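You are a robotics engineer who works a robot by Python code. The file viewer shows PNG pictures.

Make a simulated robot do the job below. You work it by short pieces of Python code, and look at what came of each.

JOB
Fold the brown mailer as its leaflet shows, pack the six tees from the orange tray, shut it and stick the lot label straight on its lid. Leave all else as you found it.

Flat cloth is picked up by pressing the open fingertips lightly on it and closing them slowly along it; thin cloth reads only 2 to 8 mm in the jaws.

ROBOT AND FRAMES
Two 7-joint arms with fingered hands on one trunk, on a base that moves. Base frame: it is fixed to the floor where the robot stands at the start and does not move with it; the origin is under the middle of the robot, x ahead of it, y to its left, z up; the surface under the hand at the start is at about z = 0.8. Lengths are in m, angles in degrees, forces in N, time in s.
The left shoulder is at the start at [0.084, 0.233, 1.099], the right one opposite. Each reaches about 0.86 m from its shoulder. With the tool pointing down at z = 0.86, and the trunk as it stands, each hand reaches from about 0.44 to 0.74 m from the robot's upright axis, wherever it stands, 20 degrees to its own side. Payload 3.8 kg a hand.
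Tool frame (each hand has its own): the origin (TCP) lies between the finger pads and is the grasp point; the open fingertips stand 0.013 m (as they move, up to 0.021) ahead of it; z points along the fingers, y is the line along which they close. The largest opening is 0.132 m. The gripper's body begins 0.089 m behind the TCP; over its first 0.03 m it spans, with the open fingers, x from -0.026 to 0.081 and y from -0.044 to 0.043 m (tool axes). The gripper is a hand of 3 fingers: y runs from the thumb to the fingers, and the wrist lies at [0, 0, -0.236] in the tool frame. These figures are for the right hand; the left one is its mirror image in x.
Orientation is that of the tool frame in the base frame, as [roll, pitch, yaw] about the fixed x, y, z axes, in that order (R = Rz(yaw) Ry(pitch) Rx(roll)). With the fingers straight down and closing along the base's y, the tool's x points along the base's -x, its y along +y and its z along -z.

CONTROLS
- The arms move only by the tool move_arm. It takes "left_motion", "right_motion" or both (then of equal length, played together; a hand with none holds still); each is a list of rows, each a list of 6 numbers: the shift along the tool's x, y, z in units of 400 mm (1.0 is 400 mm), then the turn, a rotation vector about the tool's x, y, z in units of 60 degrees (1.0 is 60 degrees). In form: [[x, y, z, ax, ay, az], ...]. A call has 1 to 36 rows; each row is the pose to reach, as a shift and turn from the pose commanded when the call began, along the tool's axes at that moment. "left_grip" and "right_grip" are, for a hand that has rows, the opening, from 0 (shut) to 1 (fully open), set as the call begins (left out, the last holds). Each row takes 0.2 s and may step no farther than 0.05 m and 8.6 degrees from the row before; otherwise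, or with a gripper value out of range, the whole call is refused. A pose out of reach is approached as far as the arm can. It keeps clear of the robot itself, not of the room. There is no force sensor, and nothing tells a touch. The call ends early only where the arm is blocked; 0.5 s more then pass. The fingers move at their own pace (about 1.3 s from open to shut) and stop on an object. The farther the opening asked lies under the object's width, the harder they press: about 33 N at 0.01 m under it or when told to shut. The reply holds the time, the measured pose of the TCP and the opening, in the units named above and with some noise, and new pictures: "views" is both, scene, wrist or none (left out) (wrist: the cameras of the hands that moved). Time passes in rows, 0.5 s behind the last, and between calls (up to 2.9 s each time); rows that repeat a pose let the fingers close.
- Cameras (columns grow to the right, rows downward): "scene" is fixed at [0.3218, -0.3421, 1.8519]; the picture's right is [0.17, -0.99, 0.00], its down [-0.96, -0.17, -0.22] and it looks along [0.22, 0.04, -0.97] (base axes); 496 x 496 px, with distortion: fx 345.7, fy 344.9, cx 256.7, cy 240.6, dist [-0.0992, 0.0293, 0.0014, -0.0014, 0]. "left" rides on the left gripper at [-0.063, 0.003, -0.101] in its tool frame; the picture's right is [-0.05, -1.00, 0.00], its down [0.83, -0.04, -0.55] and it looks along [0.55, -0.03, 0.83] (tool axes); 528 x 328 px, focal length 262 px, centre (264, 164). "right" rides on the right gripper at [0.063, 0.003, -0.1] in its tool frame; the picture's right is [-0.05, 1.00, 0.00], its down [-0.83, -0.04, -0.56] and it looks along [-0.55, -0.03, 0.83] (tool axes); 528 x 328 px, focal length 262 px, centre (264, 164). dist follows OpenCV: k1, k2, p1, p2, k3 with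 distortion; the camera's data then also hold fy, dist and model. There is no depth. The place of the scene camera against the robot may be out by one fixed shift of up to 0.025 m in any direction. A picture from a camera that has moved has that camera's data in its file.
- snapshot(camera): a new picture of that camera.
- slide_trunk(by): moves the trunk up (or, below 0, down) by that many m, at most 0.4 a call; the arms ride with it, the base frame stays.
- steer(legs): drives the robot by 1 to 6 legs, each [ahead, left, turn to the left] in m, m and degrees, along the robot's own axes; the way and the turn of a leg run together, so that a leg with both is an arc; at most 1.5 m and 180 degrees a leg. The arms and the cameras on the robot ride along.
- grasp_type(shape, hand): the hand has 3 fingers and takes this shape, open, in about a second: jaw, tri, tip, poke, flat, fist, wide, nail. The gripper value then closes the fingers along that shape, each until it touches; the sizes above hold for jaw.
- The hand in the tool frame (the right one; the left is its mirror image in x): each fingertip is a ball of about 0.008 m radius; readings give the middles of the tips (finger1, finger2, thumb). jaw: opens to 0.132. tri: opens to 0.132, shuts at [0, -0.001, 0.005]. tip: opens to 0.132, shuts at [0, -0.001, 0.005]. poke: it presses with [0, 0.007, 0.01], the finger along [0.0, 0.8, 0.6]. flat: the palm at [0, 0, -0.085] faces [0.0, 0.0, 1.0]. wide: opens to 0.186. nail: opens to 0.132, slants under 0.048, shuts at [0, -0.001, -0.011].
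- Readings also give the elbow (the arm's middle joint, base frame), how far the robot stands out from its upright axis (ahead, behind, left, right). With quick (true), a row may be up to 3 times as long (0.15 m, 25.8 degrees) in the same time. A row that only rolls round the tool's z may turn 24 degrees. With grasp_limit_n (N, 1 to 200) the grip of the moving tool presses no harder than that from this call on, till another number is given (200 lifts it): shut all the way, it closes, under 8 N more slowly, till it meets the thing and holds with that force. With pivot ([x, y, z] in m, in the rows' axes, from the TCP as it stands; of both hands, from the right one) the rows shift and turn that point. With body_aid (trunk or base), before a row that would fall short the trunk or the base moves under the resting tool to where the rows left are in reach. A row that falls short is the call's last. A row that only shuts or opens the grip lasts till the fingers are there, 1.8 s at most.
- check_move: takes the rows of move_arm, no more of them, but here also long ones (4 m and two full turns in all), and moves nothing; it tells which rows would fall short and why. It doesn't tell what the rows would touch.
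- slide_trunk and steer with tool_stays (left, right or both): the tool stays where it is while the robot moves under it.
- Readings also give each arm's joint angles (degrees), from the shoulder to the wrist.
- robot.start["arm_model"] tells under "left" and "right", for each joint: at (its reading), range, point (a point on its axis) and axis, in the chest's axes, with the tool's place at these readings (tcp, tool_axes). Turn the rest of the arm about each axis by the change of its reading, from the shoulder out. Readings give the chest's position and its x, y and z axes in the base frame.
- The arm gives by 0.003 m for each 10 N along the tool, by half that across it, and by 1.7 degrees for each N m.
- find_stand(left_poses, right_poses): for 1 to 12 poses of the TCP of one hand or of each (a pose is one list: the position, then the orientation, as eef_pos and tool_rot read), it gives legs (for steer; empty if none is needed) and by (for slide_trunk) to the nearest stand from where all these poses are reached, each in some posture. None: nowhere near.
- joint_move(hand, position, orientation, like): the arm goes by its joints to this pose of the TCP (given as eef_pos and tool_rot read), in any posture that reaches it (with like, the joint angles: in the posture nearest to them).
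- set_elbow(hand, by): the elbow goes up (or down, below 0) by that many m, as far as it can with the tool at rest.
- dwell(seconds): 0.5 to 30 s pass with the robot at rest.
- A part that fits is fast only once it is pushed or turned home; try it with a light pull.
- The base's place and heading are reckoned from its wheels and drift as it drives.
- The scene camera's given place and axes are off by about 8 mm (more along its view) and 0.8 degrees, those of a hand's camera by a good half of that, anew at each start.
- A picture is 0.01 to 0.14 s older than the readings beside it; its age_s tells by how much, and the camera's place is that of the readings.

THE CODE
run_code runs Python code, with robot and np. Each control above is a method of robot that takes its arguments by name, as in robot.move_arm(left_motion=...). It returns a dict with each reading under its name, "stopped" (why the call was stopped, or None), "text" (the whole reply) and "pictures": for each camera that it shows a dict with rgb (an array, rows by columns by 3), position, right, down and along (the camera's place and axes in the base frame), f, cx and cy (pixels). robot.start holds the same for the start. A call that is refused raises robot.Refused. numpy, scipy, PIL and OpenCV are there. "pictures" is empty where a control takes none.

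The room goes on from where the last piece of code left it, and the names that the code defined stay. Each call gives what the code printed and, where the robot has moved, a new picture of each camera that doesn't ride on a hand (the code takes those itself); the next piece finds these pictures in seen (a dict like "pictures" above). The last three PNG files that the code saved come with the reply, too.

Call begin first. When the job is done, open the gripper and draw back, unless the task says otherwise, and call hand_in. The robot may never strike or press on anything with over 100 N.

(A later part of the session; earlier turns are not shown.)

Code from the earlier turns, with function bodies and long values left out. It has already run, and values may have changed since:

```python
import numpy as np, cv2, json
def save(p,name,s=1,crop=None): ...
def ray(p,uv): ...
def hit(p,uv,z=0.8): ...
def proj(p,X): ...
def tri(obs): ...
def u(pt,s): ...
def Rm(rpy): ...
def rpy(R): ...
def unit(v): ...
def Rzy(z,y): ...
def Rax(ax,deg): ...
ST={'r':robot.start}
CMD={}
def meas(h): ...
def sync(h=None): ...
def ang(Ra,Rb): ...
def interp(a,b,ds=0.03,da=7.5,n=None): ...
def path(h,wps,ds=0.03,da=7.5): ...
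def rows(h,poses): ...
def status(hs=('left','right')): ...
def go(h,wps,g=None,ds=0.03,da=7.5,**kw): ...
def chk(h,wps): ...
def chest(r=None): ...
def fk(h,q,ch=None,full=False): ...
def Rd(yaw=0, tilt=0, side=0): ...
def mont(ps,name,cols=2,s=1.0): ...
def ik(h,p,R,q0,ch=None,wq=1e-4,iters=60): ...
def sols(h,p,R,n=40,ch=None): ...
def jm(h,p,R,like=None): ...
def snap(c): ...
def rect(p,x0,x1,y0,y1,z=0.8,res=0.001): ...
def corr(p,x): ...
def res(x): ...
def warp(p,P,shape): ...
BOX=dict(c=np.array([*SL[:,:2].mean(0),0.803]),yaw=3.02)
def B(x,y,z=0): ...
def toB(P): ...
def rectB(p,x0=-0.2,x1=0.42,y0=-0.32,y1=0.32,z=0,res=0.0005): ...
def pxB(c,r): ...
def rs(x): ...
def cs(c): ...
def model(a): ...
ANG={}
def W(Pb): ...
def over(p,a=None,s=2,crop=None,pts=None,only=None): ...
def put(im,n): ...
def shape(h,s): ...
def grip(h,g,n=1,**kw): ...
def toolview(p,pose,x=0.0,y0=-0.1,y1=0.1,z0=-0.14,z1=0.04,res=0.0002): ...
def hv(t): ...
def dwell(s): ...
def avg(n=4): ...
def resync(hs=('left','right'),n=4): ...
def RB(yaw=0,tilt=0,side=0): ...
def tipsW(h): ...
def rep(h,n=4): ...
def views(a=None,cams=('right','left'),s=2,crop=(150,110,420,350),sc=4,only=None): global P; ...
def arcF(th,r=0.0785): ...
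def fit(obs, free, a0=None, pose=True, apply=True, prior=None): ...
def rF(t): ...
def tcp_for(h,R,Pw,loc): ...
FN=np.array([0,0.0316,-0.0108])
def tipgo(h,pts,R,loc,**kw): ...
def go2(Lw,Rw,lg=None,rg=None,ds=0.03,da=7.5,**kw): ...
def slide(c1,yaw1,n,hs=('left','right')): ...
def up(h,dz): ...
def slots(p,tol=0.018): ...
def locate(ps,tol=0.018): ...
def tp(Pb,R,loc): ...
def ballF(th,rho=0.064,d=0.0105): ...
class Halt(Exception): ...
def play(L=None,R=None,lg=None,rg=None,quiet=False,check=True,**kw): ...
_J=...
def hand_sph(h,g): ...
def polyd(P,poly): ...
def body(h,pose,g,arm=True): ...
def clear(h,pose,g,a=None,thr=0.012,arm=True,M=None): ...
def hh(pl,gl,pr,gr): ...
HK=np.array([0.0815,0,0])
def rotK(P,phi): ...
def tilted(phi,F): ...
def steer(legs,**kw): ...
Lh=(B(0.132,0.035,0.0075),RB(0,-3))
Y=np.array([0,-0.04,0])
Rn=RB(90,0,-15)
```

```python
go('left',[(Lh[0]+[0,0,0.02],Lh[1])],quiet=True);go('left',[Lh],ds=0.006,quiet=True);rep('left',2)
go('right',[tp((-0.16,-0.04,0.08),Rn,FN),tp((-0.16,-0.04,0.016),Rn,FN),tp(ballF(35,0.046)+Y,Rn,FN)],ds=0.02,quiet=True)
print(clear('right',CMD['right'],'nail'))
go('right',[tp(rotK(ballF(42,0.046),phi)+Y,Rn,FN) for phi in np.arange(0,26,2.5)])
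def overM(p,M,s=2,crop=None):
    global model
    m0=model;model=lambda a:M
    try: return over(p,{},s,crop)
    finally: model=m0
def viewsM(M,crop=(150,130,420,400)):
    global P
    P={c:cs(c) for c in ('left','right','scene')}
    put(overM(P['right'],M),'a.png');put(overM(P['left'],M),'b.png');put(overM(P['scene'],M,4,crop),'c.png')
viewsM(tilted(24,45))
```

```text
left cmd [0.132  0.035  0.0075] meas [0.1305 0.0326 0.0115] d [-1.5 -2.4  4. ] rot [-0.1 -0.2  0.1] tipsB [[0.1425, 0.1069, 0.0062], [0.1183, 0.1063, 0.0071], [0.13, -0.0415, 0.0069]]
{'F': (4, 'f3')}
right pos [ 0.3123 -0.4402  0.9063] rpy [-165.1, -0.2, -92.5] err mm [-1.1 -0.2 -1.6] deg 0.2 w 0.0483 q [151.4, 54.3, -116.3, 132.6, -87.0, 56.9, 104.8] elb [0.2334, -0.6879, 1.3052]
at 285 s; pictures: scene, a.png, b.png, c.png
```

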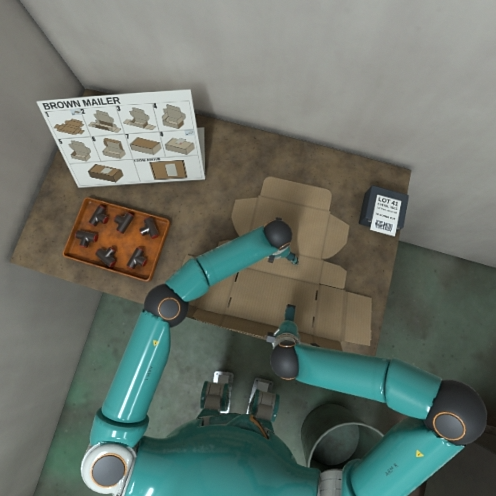

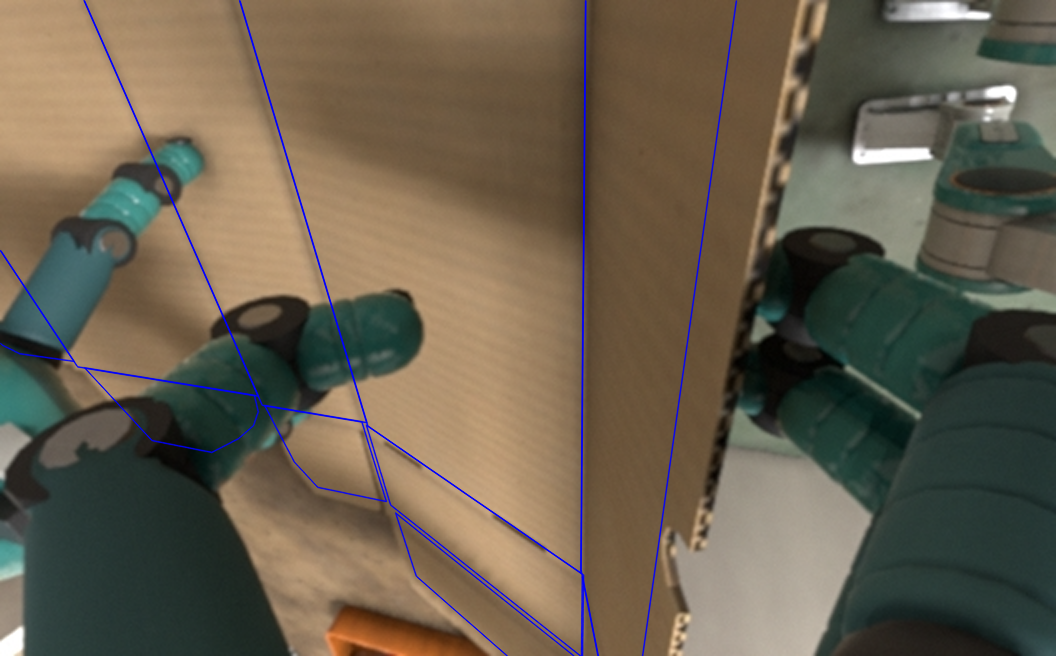

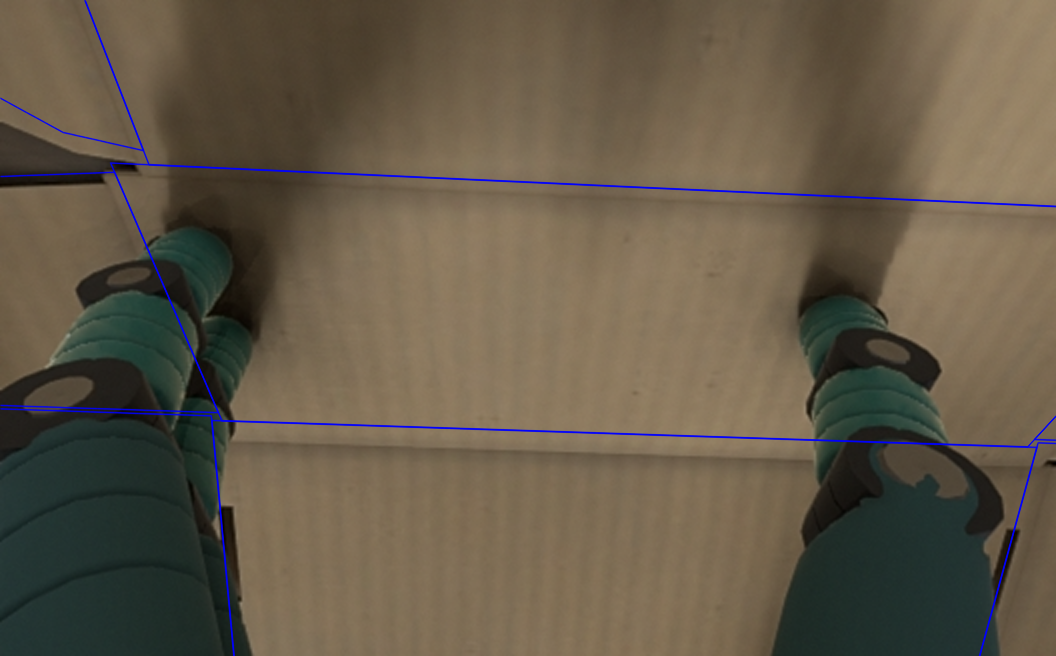

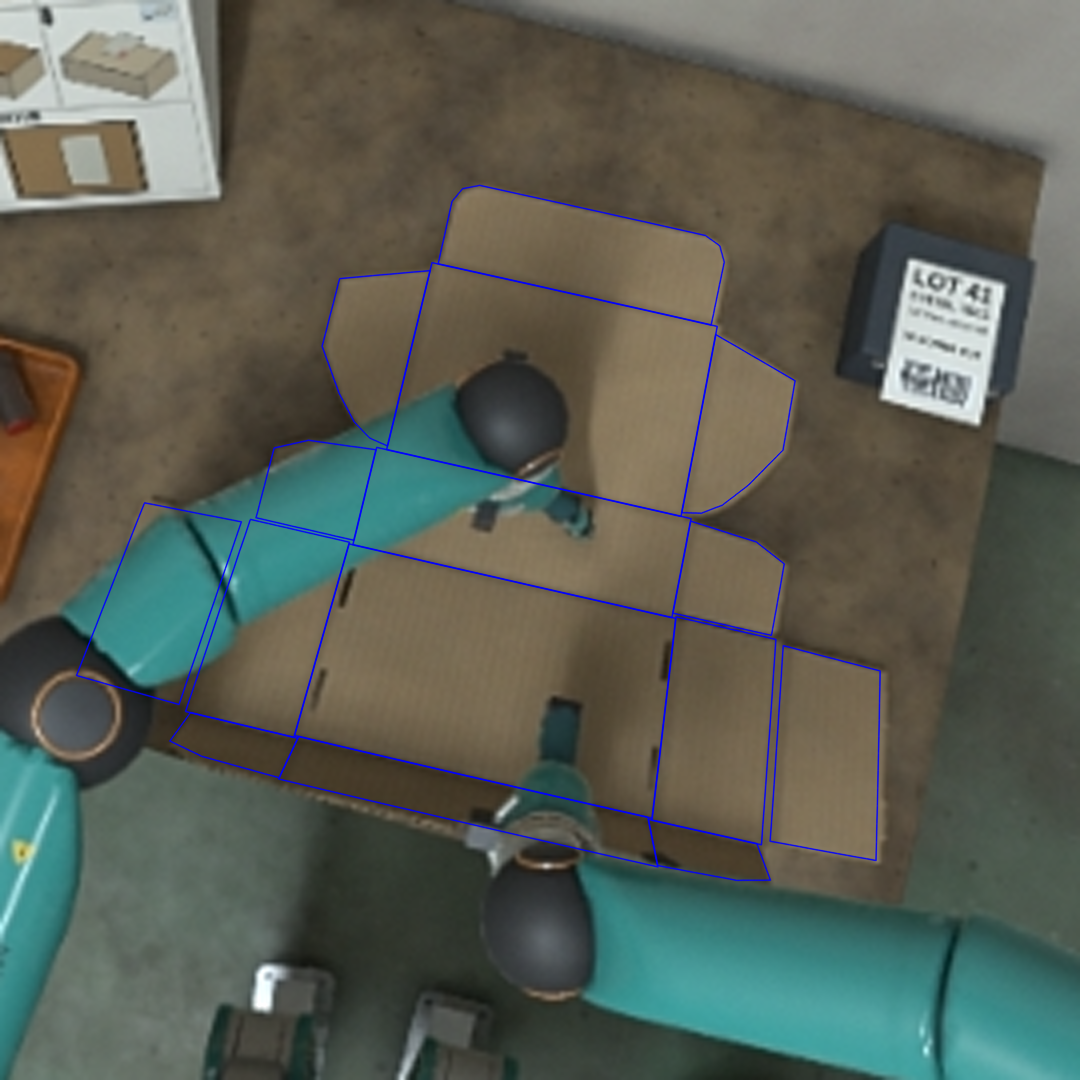

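```python
go('right',[tp(rotK(ballF(42,0.046),phi)+Y,Rn,FN) for phi in np.arange(27,46,3)])
print(clear('left',CMD['left'],1,M=tilted(62,40),thr=0.03))
go('right',[tp(rotK(ballF(42,0.046),phi)+Y,Rn,FN) for phi in np.arange(47,63,3)])
viewsM(tilted(62,40))
```

```text
right pos [ 0.3589 -0.4431  0.9605] rpy [-165.1, -0.2, -92.2] err mm [-1.7 -1.  -0.9] deg 0.4 w 0.0483 q [150.9, 58.7, -109.9, 122.1, -77.5, 65.0, 89.4] elb [0.2269, -0.7083, 1.2987]
{'F': (14, 'arm'), 'Fl': (17, 'arm'), 'K': (-6, 'f3'), 'Kl': (8, 'f3'), 'D': (8, 'f3'), 'Dl': (13, 'f3'), 'table': (-3, 'f3')}
right pos [ 0.4102 -0.446   0.9923] rpy [-165.1, -0.2, -92.4] err mm [-2.9 -1.5  0.5] deg 0.3 w 0.0487 q [149.4, 58.2, -107.8, 109.8, -73.2, 69.2, 77.9] elb [0.234, -0.7049, 1.293]
at 289 s; pictures: scene, a.png, b.png, c.png
```

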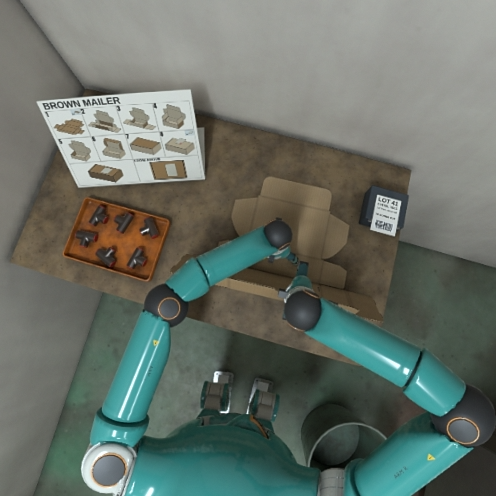

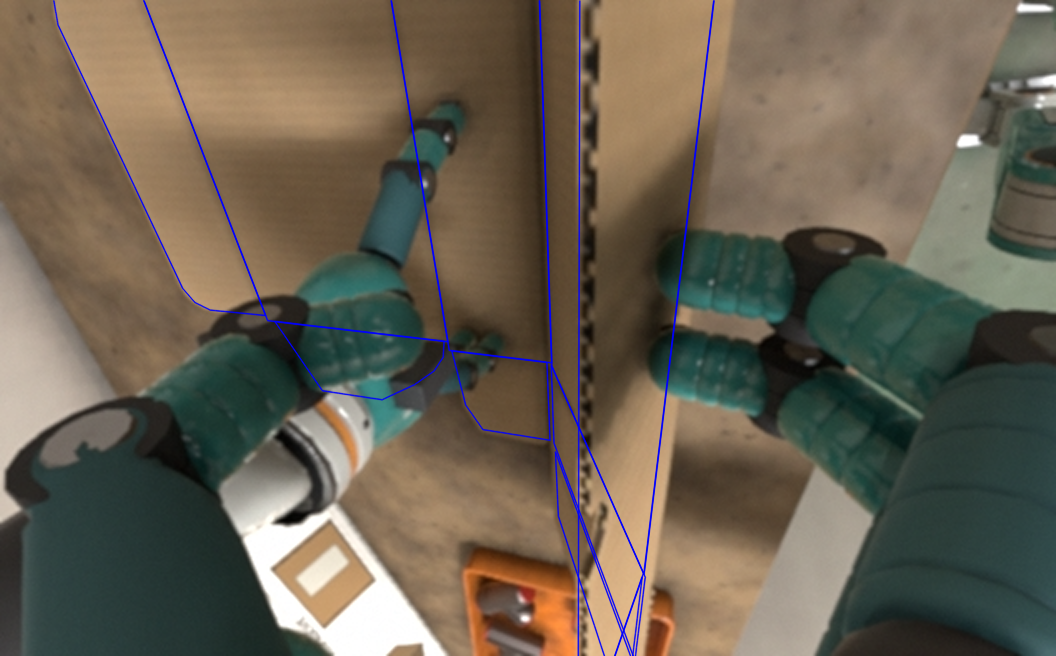

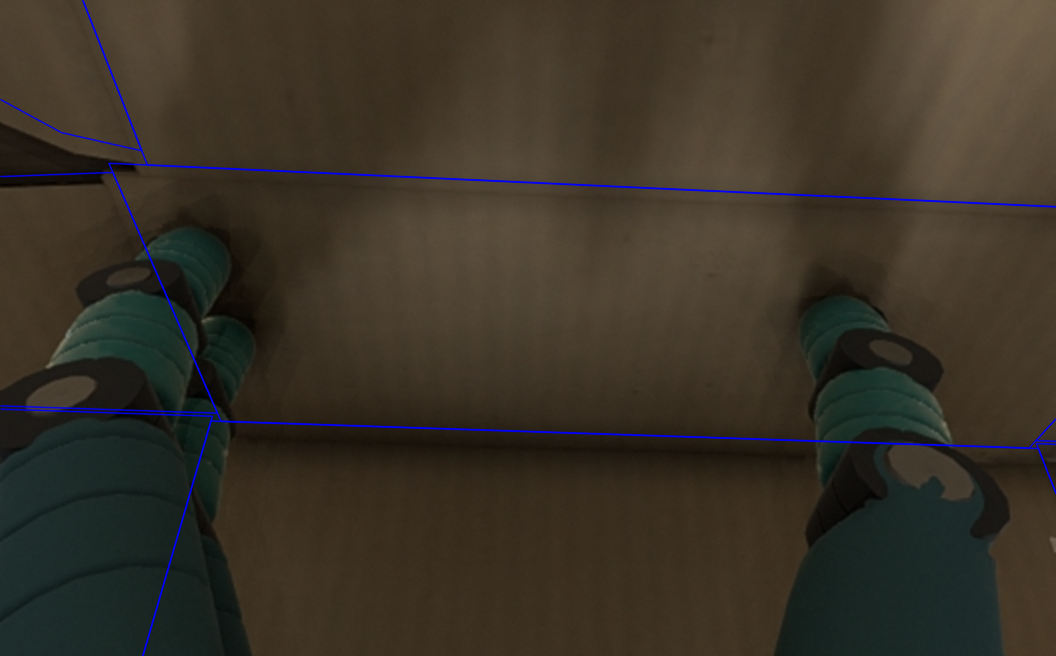

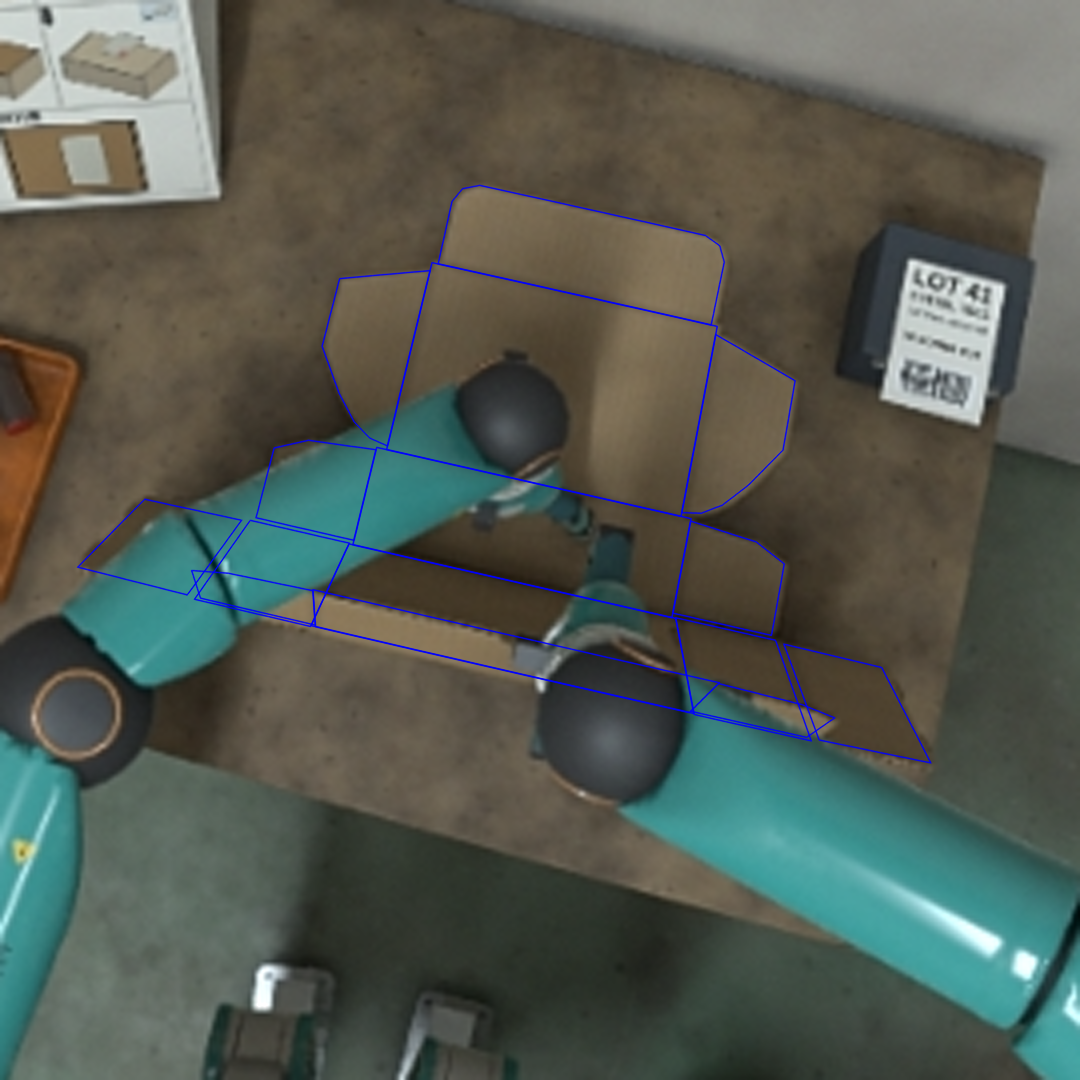

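```python
go('right',[tp(rotK(ballF(42,0.046),phi)+Y,Rn,FN) for phi in np.arange(58,17,-4)])
viewsM(tilted(30,37))
```

```text
right pos [ 0.2996 -0.44    0.8847] rpy [-165.0, -0.2, -92.4] err mm [-2.1 -0.5 -1. ] deg 0.2 w 0.0486 q [147.1, 53.3, -114.2, 134.9, -92.6, 58.5, 110.7] elb [0.2479, -0.6846, 1.2821]
at 291 s; pictures: scene, a.png, b.png, c.png
```

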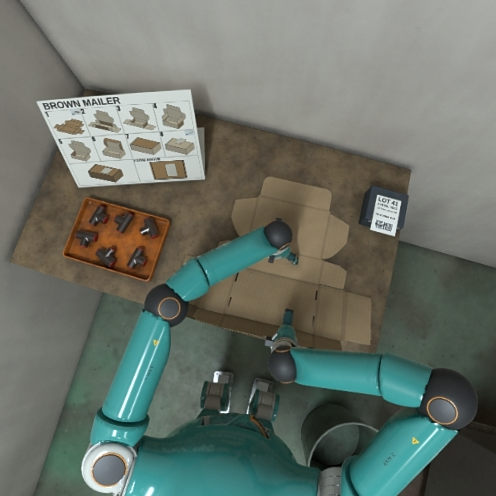

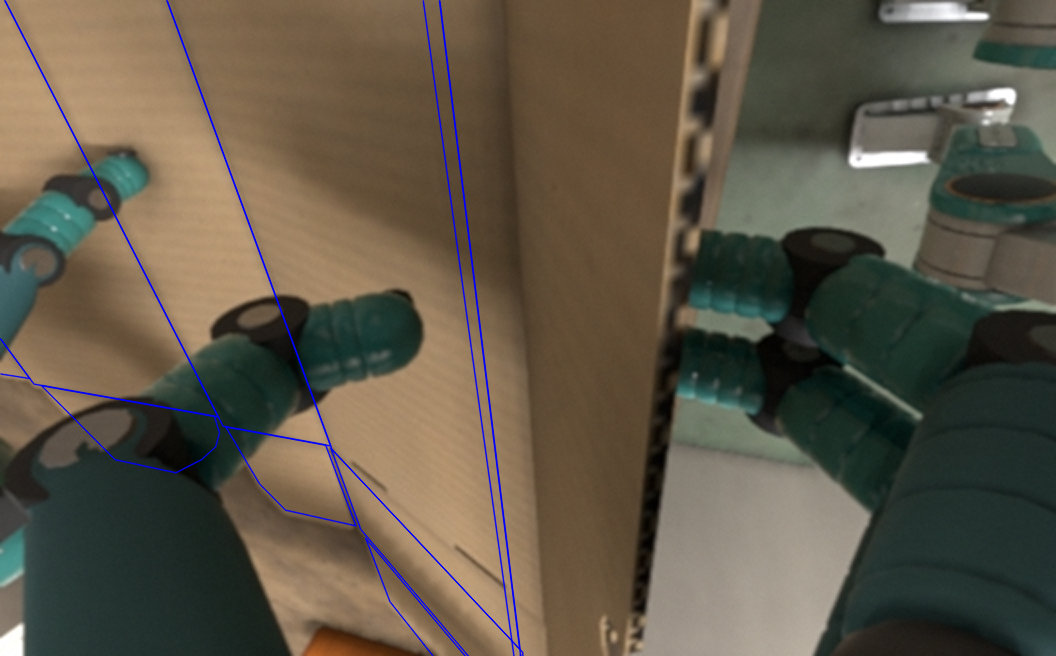

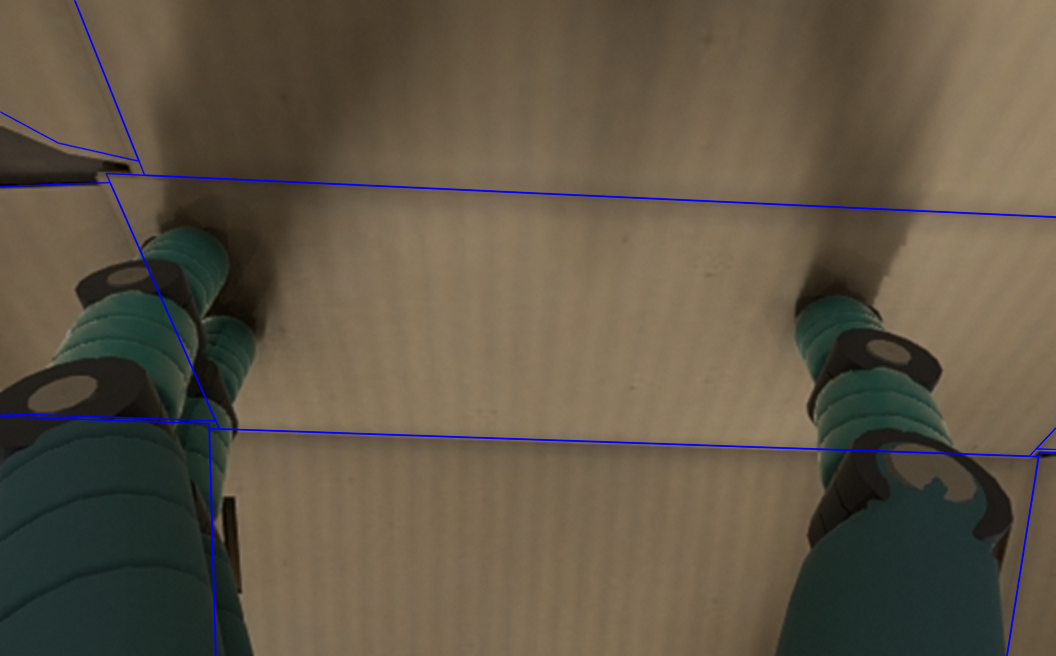

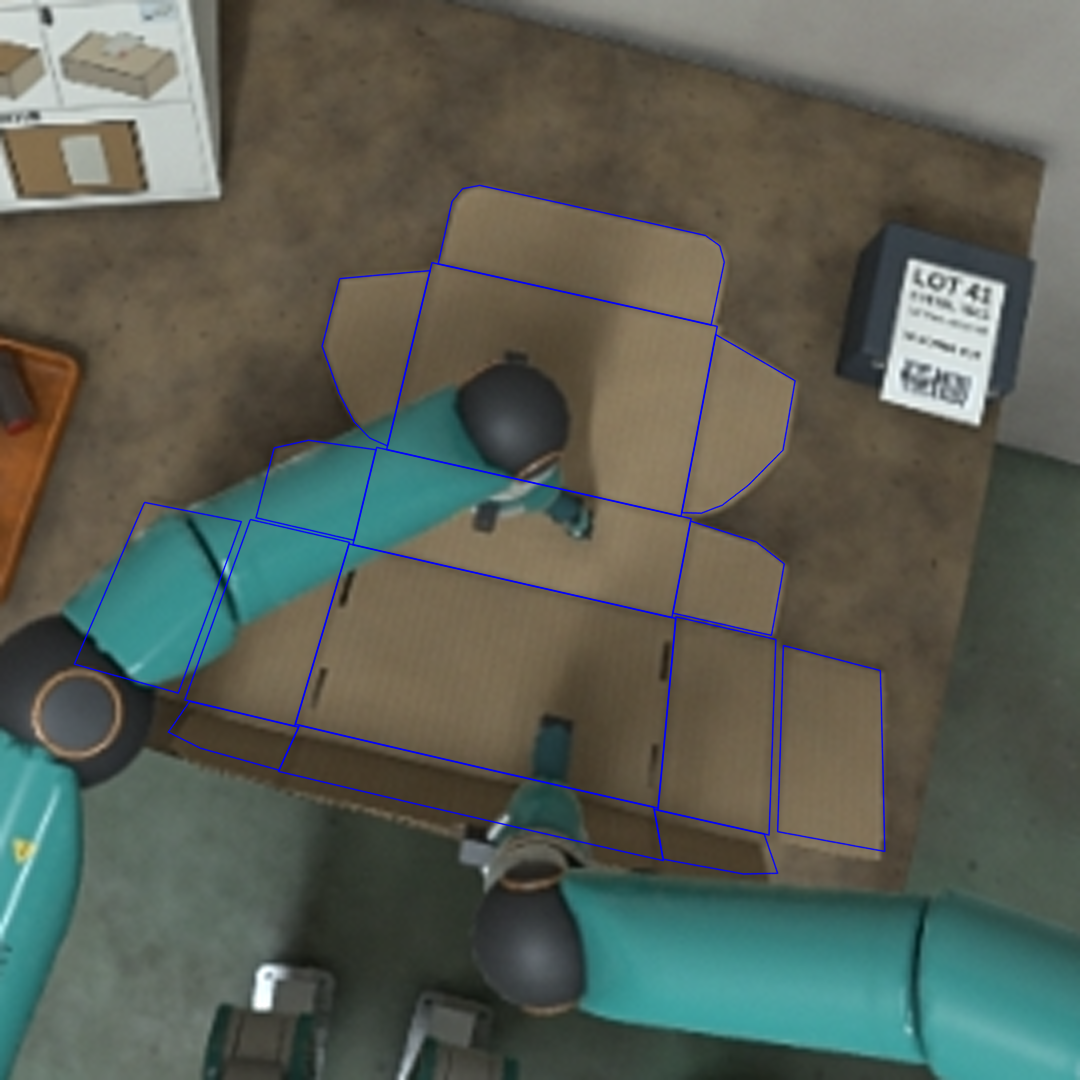

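```python
c=toB(CMD['right'][0])
go('right',[(B(*(c+[-0.012,0,0.005])),None),(B(*(c+[-0.03,0,0.06])),None),(B(*(c+[-0.02,-0.08,0.11])),RB(90,0,-5))],ds=0.02,quiet=True)
go('left',[up('left',0.01)],ds=0.004,quiet=True)
go('left',[up('left',0.06),(B(0.08,0.16,0.2),RB(20,10))],quiet=True)
shape('right','jaw')
Rh=RB(0,25)
print(chk('right',[(B(-0.04,0.02,0.16),RB(0,10)),(B(-0.03,0.02,0.01),Rh)]))
print(chk('right',[(B(-0.04,0.02,0.16),RB(180,-10)),(B(-0.03,0.02,0.01),RB(180,-25))]))
for a in [dict(K=118,D=16,F=37)]:
    print(clear('right',(B(-0.03,0.02,0.01),Rh),1,a,0.03),clear('right',(B(-0.04,0.02,0.01),RB(180,-35)),1,a,0.03))
viewsM(tilted(24,37))
```

```text
right jaw 0.1297 [[0.012, 0.0742, 0.0046], [-0.0124, 0.0736, 0.0046], [-0.0001, -0.0727, 0.0049]]
right hand would fall short: row 5, 6 (row 5: joint 1, 7 at its end (1 is at the shoulder); short by 0.047 m and 6.0 degrees; another posture of the arm reaches the last pose; with body_aid the robot looks for a place from which the rows are in reach)
right fingertips at the last pose, as now bent (base frame): [[0.34, -0.308, 0.803], [0.362, -0.309, 0.813], [0.345, -0.456, 0.808]]
every row is in reach
right fingertips at the last pose, as now bent (base frame): [[0.355, -0.457, 0.813], [0.334, -0.456, 0.803], [0.351, -0.31, 0.808]]
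{'base': (-8, 'f3'), 'F': (15, 'cam'), 'Fr': (28, 'arm'), 'D': (-12, 'aux'), 'T': (-21, 'arm'), 'Dr': (19, 'arm'), 'Sl': (25, 'f3'), 'table': (-5, 'f3')} {'base': (-7, 'f3'), 'F': (18, 'f2'), 'D': (-14, 'cam'), 'T': (-2, 'arm'), 'Sl': (26, 't3'), 'table': (-6, 'f3')}
at 298 s; pictures: scene, a.png, b.png, c.png
```

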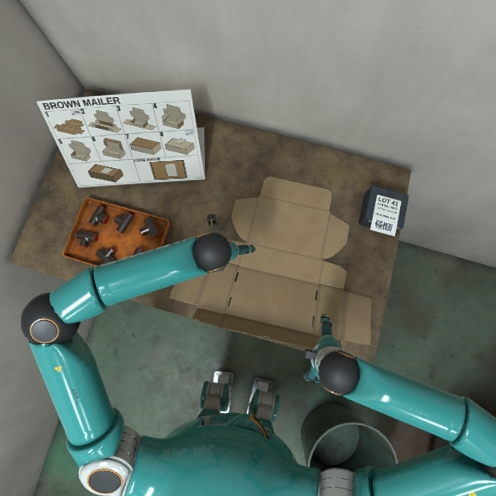

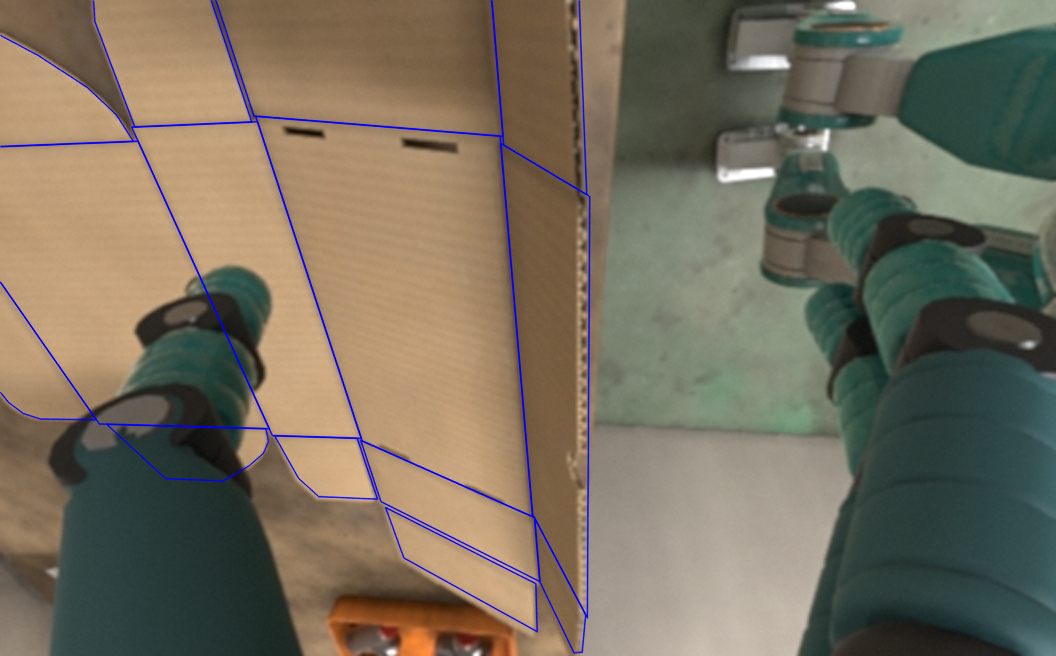

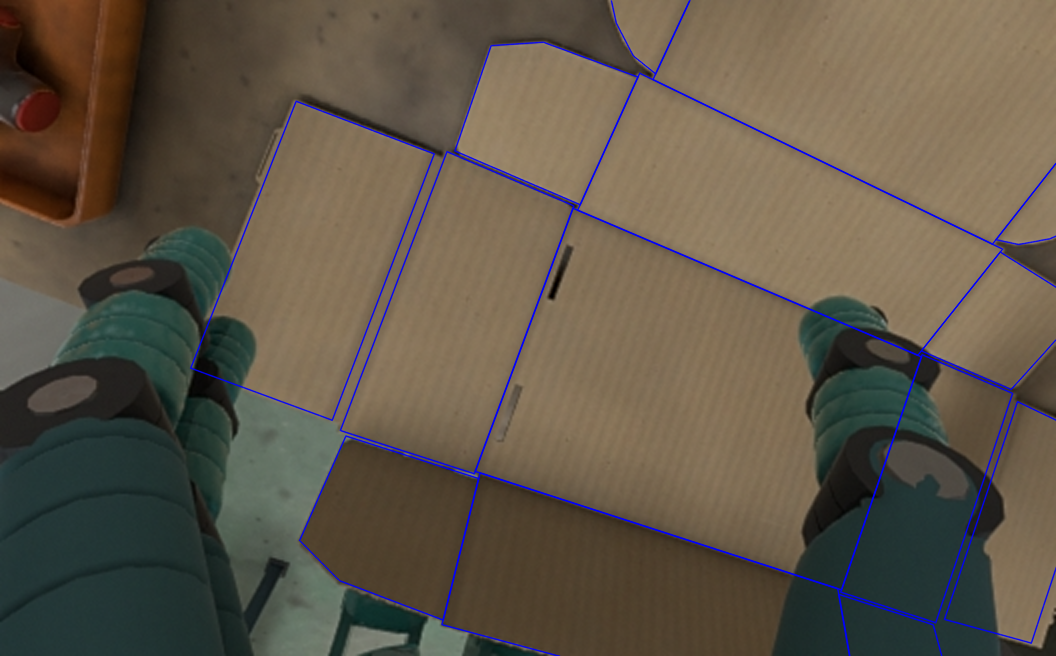

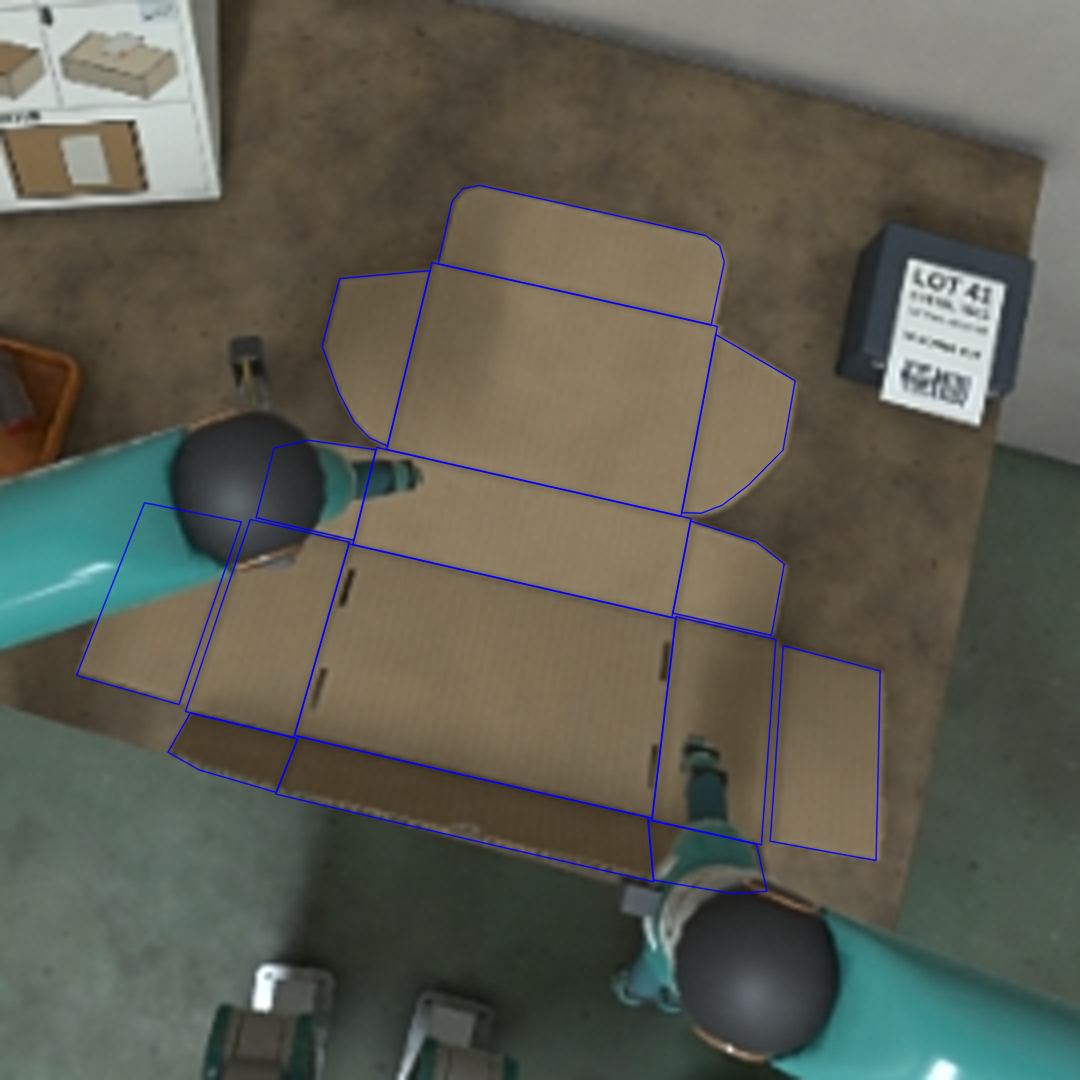

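```python
def onp(a,n,loc):
    R,t=model(a)['_'+n];return R@np.array(loc,float)+t,R
Rz_=lambda:Rax([0,0,1],BOX['yaw'])
def forkL(a,lx=0.05,ly=0.138,zdir=(0.15,-0.9,-0.38),g=0.25,gap=0.0105,rollmax=110):
    P,R=onp(a,'D',(lx,ly,-gap));n=R[:,2]
    tot=a['K']+a.get('D',0)
    if tot>rollmax: n=Rax([0,1,0],tot-rollmax)@n
    Rt=Rz_()@Rzy(zdir,-n);return tp(P,Rt,(0,0.008+0.066*g,0.005))
Rh=RB(180,-36);Hh=(B(-0.04,0.015,0.0085),Rh)
print(chk('right',[(B(-0.04,0.015,0.16),RB(180,-20)),Hh]))
seq=[dict(K=k,D=d,F=37) for k,d in [(24,-3),(40,6),(60,10),(80,10),(100,10),(118,10)]]
for a in seq:
    p=forkL(a);print(a,p[0],clear('left',p,0.25,a),clear('right',Hh,1,a,0.02),hh(p,.25,Hh,1))
p0=forkL(seq[0],ly=0.22,gap=0.018)
print(chk('left',[(p0[0]+[0,0,0.08],p0[1]),p0]+[forkL(a) for a in seq]))
```

```text
every row is in reach
right fingertips at the last pose, as now bent (base frame): [[0.345, -0.462, 0.814], [0.325, -0.461, 0.8], [0.342, -0.315, 0.807]]
{'K': 24, 'D': -3, 'F': 37} [ 0.5763 -0.2791  0.8658] {'Dl': (0, 'f3')} {'base': (-6, 'f3'), 'F': (17, 'f2'), 'table': (-8, 'f3')} (220, 'f3', 't3')
{'K': 40, 'D': 6, 'F': 37} [ 0.5471 -0.2768  0.8986] {'D': (12, 'f3'), 'Dl': (0, 'f3')} {'base': (-6, 'f3'), 'F': (17, 'f2'), 'table': (-8, 'f3')} (192, 't1', 'cam')
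{'K': 60, 'D': 10, 'F': 37} [ 0.5057 -0.2722  0.9223] {'D': (11, 'f3'), 'Dl': (0, 'f3')} {'base': (-6, 'f3'), 'F': (17, 'f2'), 'table': (-8, 'f3')} (161, 't2', 'cam')
{'K': 80, 'D': 10, 'F': 37} [ 0.4625 -0.2674  0.9308] {'D': (10, 'f3'), 'Dl': (0, 'f3')} {'base': (-6, 'f3'), 'F': (17, 'f2'), 'table': (-8, 'f3')} (132, 't3', 'cam')
{'K': 100, 'D': 10, 'F': 37} [ 0.4189 -0.2622  0.9243] {'D': (10, 'f3'), 'Dl': (0, 'f3')} {'base': (-6, 'f3'), 'F': (17, 'f2'), 'table': (-8, 'f3')} (102, 't3', 't1')
{'K': 118, 'D': 10, 'F': 37} [ 0.3804 -0.2605  0.9116] {'Dl': (-3, 'f3')} {'base': (-6, 'f3'), 'F': (17, 'f2'), 'D': (-3, 'cam'), 'T': (6, 'arm'), 'table': (-8, 'f3')} (72, 't3', 't1')
every row is in reach
left fingertips at the last pose, as now bent (base frame): [[0.446, -0.273, 0.945], [0.454, -0.264, 0.925], [0.31, -0.263, 0.884]]
at 298 s; pictures: scene
```

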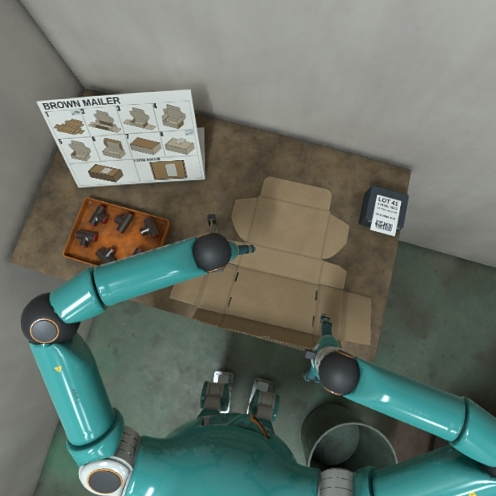

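```python
Rh=RB(180,-36,3);Hh=(B(-0.04,0.015,0.0095),Rh)
def holdK(phi,z=0.015): return (B(*rotK((-0.04,0.015,z),phi)),Rz_()@Rax([0,1,0],phi)@Rz_().T@Rh)
print([clear('right',holdK(p),1,M=tilted(min(p,24),37)) for p in (30,24,10)])
go('left',[(B(0.12,0.30,0.2),RB(0,10,-30))],g=0.25,quiet=True)
go('right',[(B(0.0,-0.08,0.2),RB(140,-10)),(holdK(30)[0]+[0,0,0.1],holdK(30)[1]),holdK(30)],g=1,quiet=True)
go('right',[holdK(p) for p in np.arange(27,-1,-3)],quiet=True)
go('right',[Hh],ds=0.003,quiet=True);rep('right',2)
ANG.update(K=24,D=-3)
views(ANG,crop=(150,130,420,400))
```

```text
[{}, {'base': (-1, 'f3')}, {'base': (-1, 'f3')}]
right cmd [-0.04    0.015   0.0095] meas [-0.0418  0.0148  0.0146] d [-1.8 -0.2  5.1] rot [0.  0.5 0.1] tipsB [[-0.0318, -0.0595, 0.0211], [-0.0508, -0.0601, 0.0058], [-0.0364, 0.0895, 0.0083]]
at 308 s; pictures: scene, a.png, b.png, c.png
```

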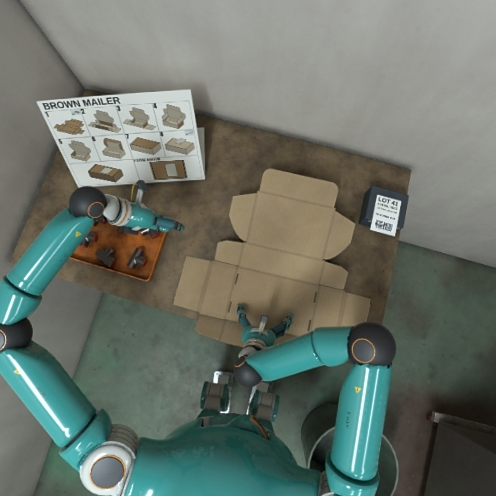

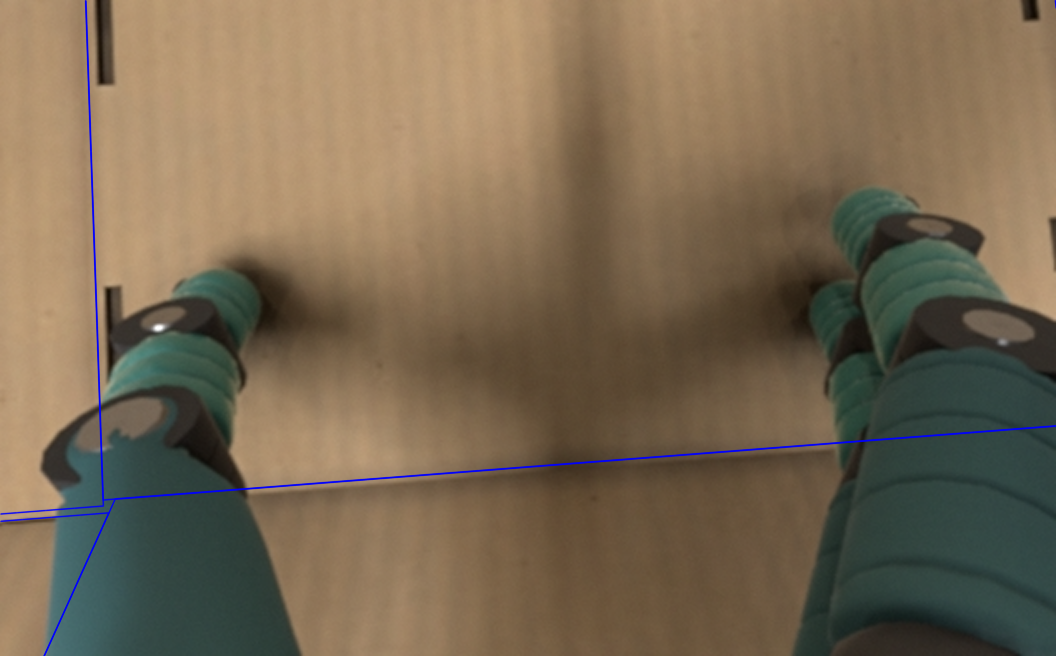

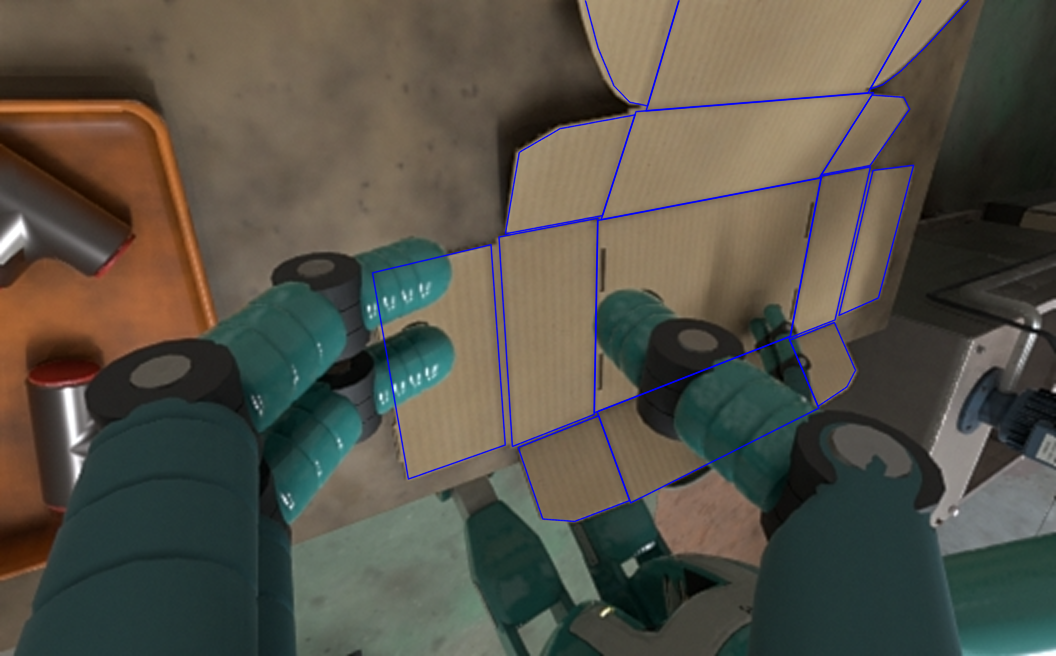

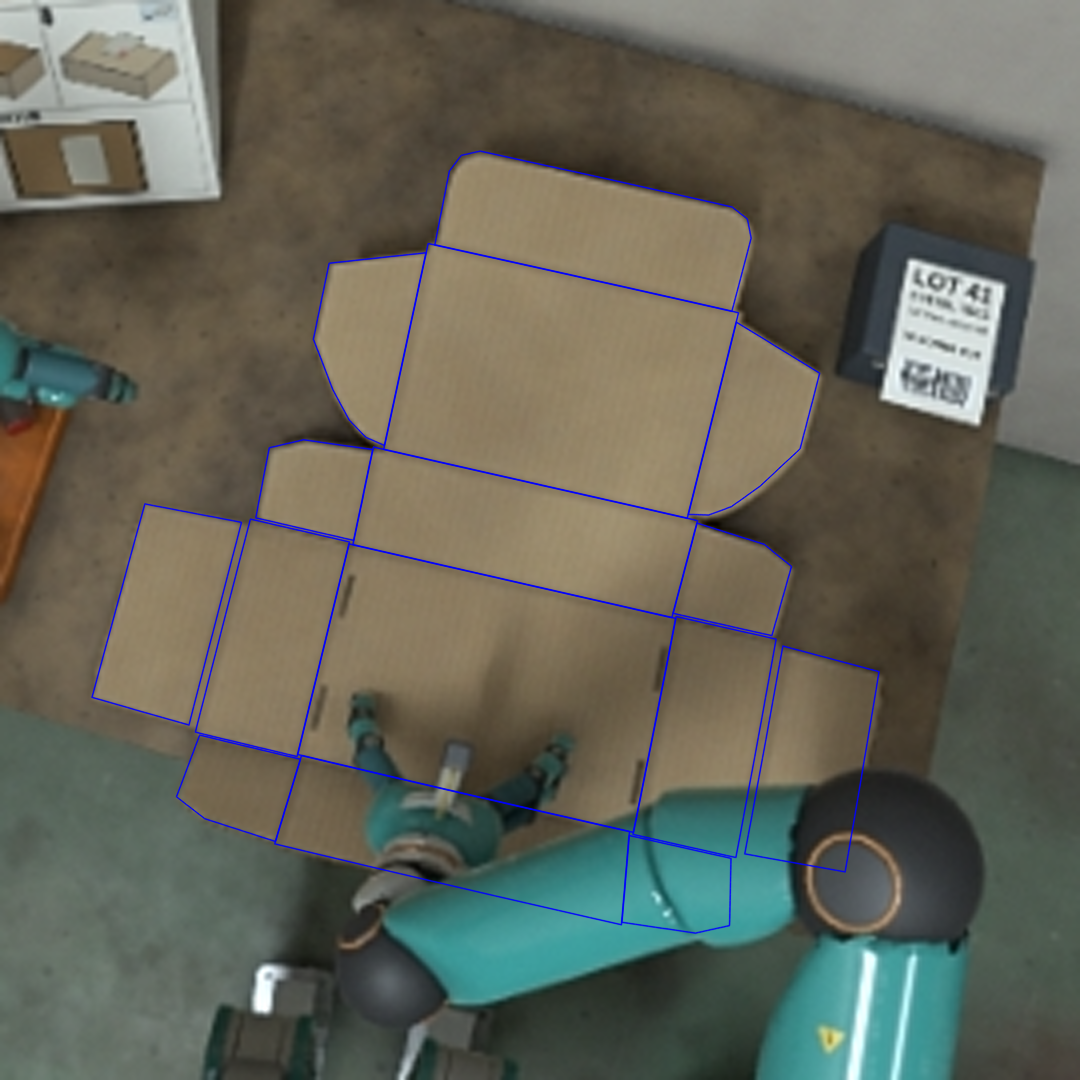

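```python
ANG.update(K=23,D=-3)
p0=forkL(ANG,ly=0.205,gap=0.024)
print(clear('left',p0,0.25))
go('left',[(p0[0]+[0,0.01,0.08],p0[1]),p0],ds=0.025)
views(ANG,cams=('left',),crop=(150,130,420,400))
```

```text
{'table': (8, 'f2')}
left pos [ 0.5848 -0.2128  0.8509] rpy [-114.1, 20.0, 178.2] err mm [-0.3 -0.3 -0.3] deg 0.0 w 0.0331 q [88.0, 48.8, -67.8, 39.3, -23.2, 70.4, -119.7] elb [0.272, 0.0201, 1.0167]
at 311 s; pictures: scene, a.png, c.png
```

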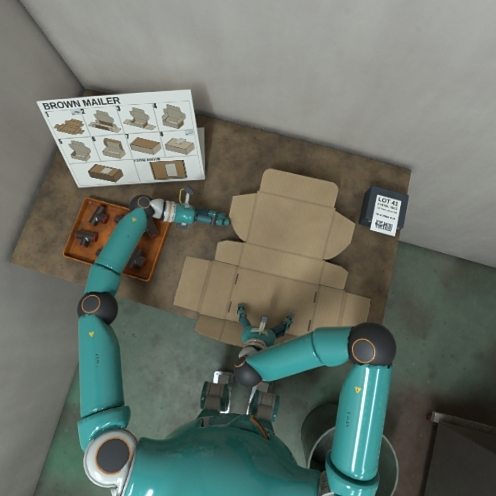

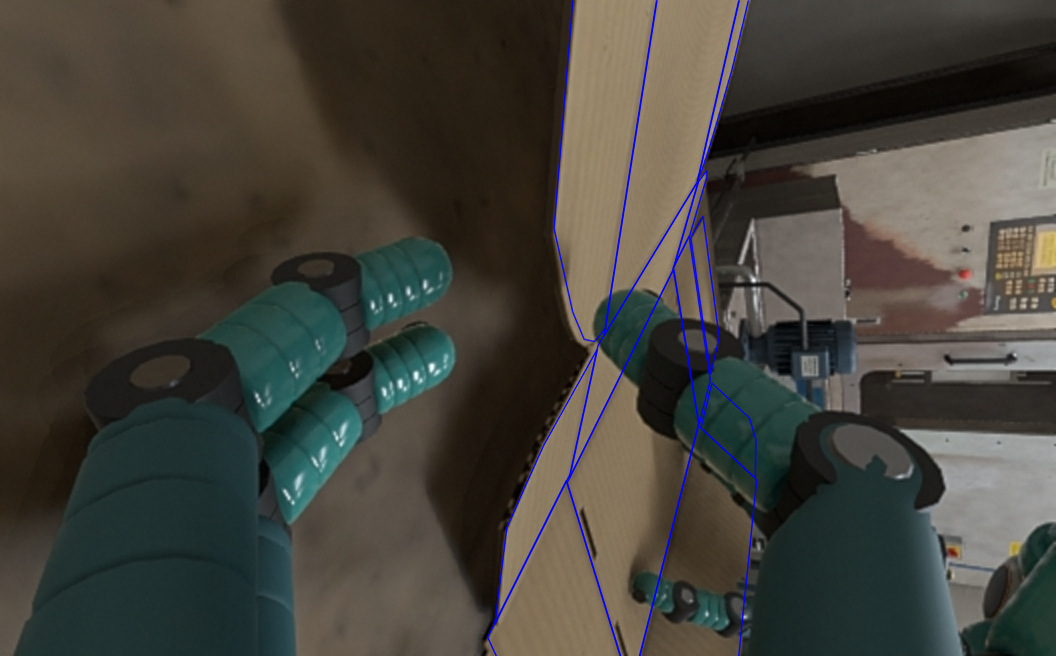

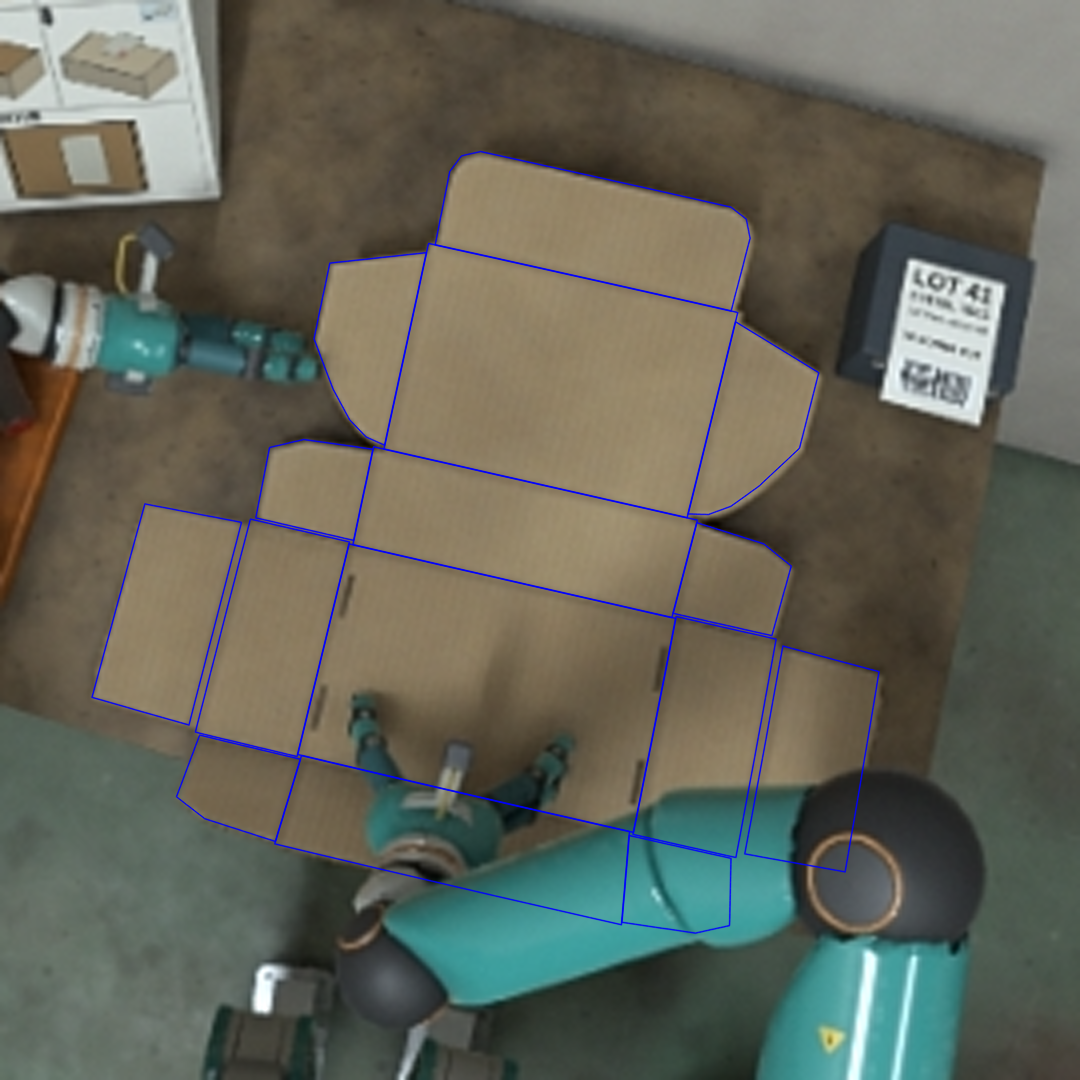

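```python
go('left',[forkL(ANG,ly=0.138,gap=0.02)],ds=0.012,quiet=True)
def aK(k): return dict(ANG,K=k,D=float(np.interp(k,[23,45],[-3,10])))
go('left',[forkL(aK(k)) for k in np.arange(23,76,4)])
views(aK(75),cams=('left',),crop=(150,130,420,400))
```

```text
left pos [ 0.4731 -0.2712  0.9309] rpy [-177.0, 67.6, 100.2] err mm [-0.4 -2.6  0.9] deg 0.3 w 0.0331 q [78.2, 68.9, -55.6, 92.4, -36.4, 45.4, -161.4] elb [0.2043, 0.1164, 1.0466]
at 316 s; pictures: scene, a.png, c.png
```

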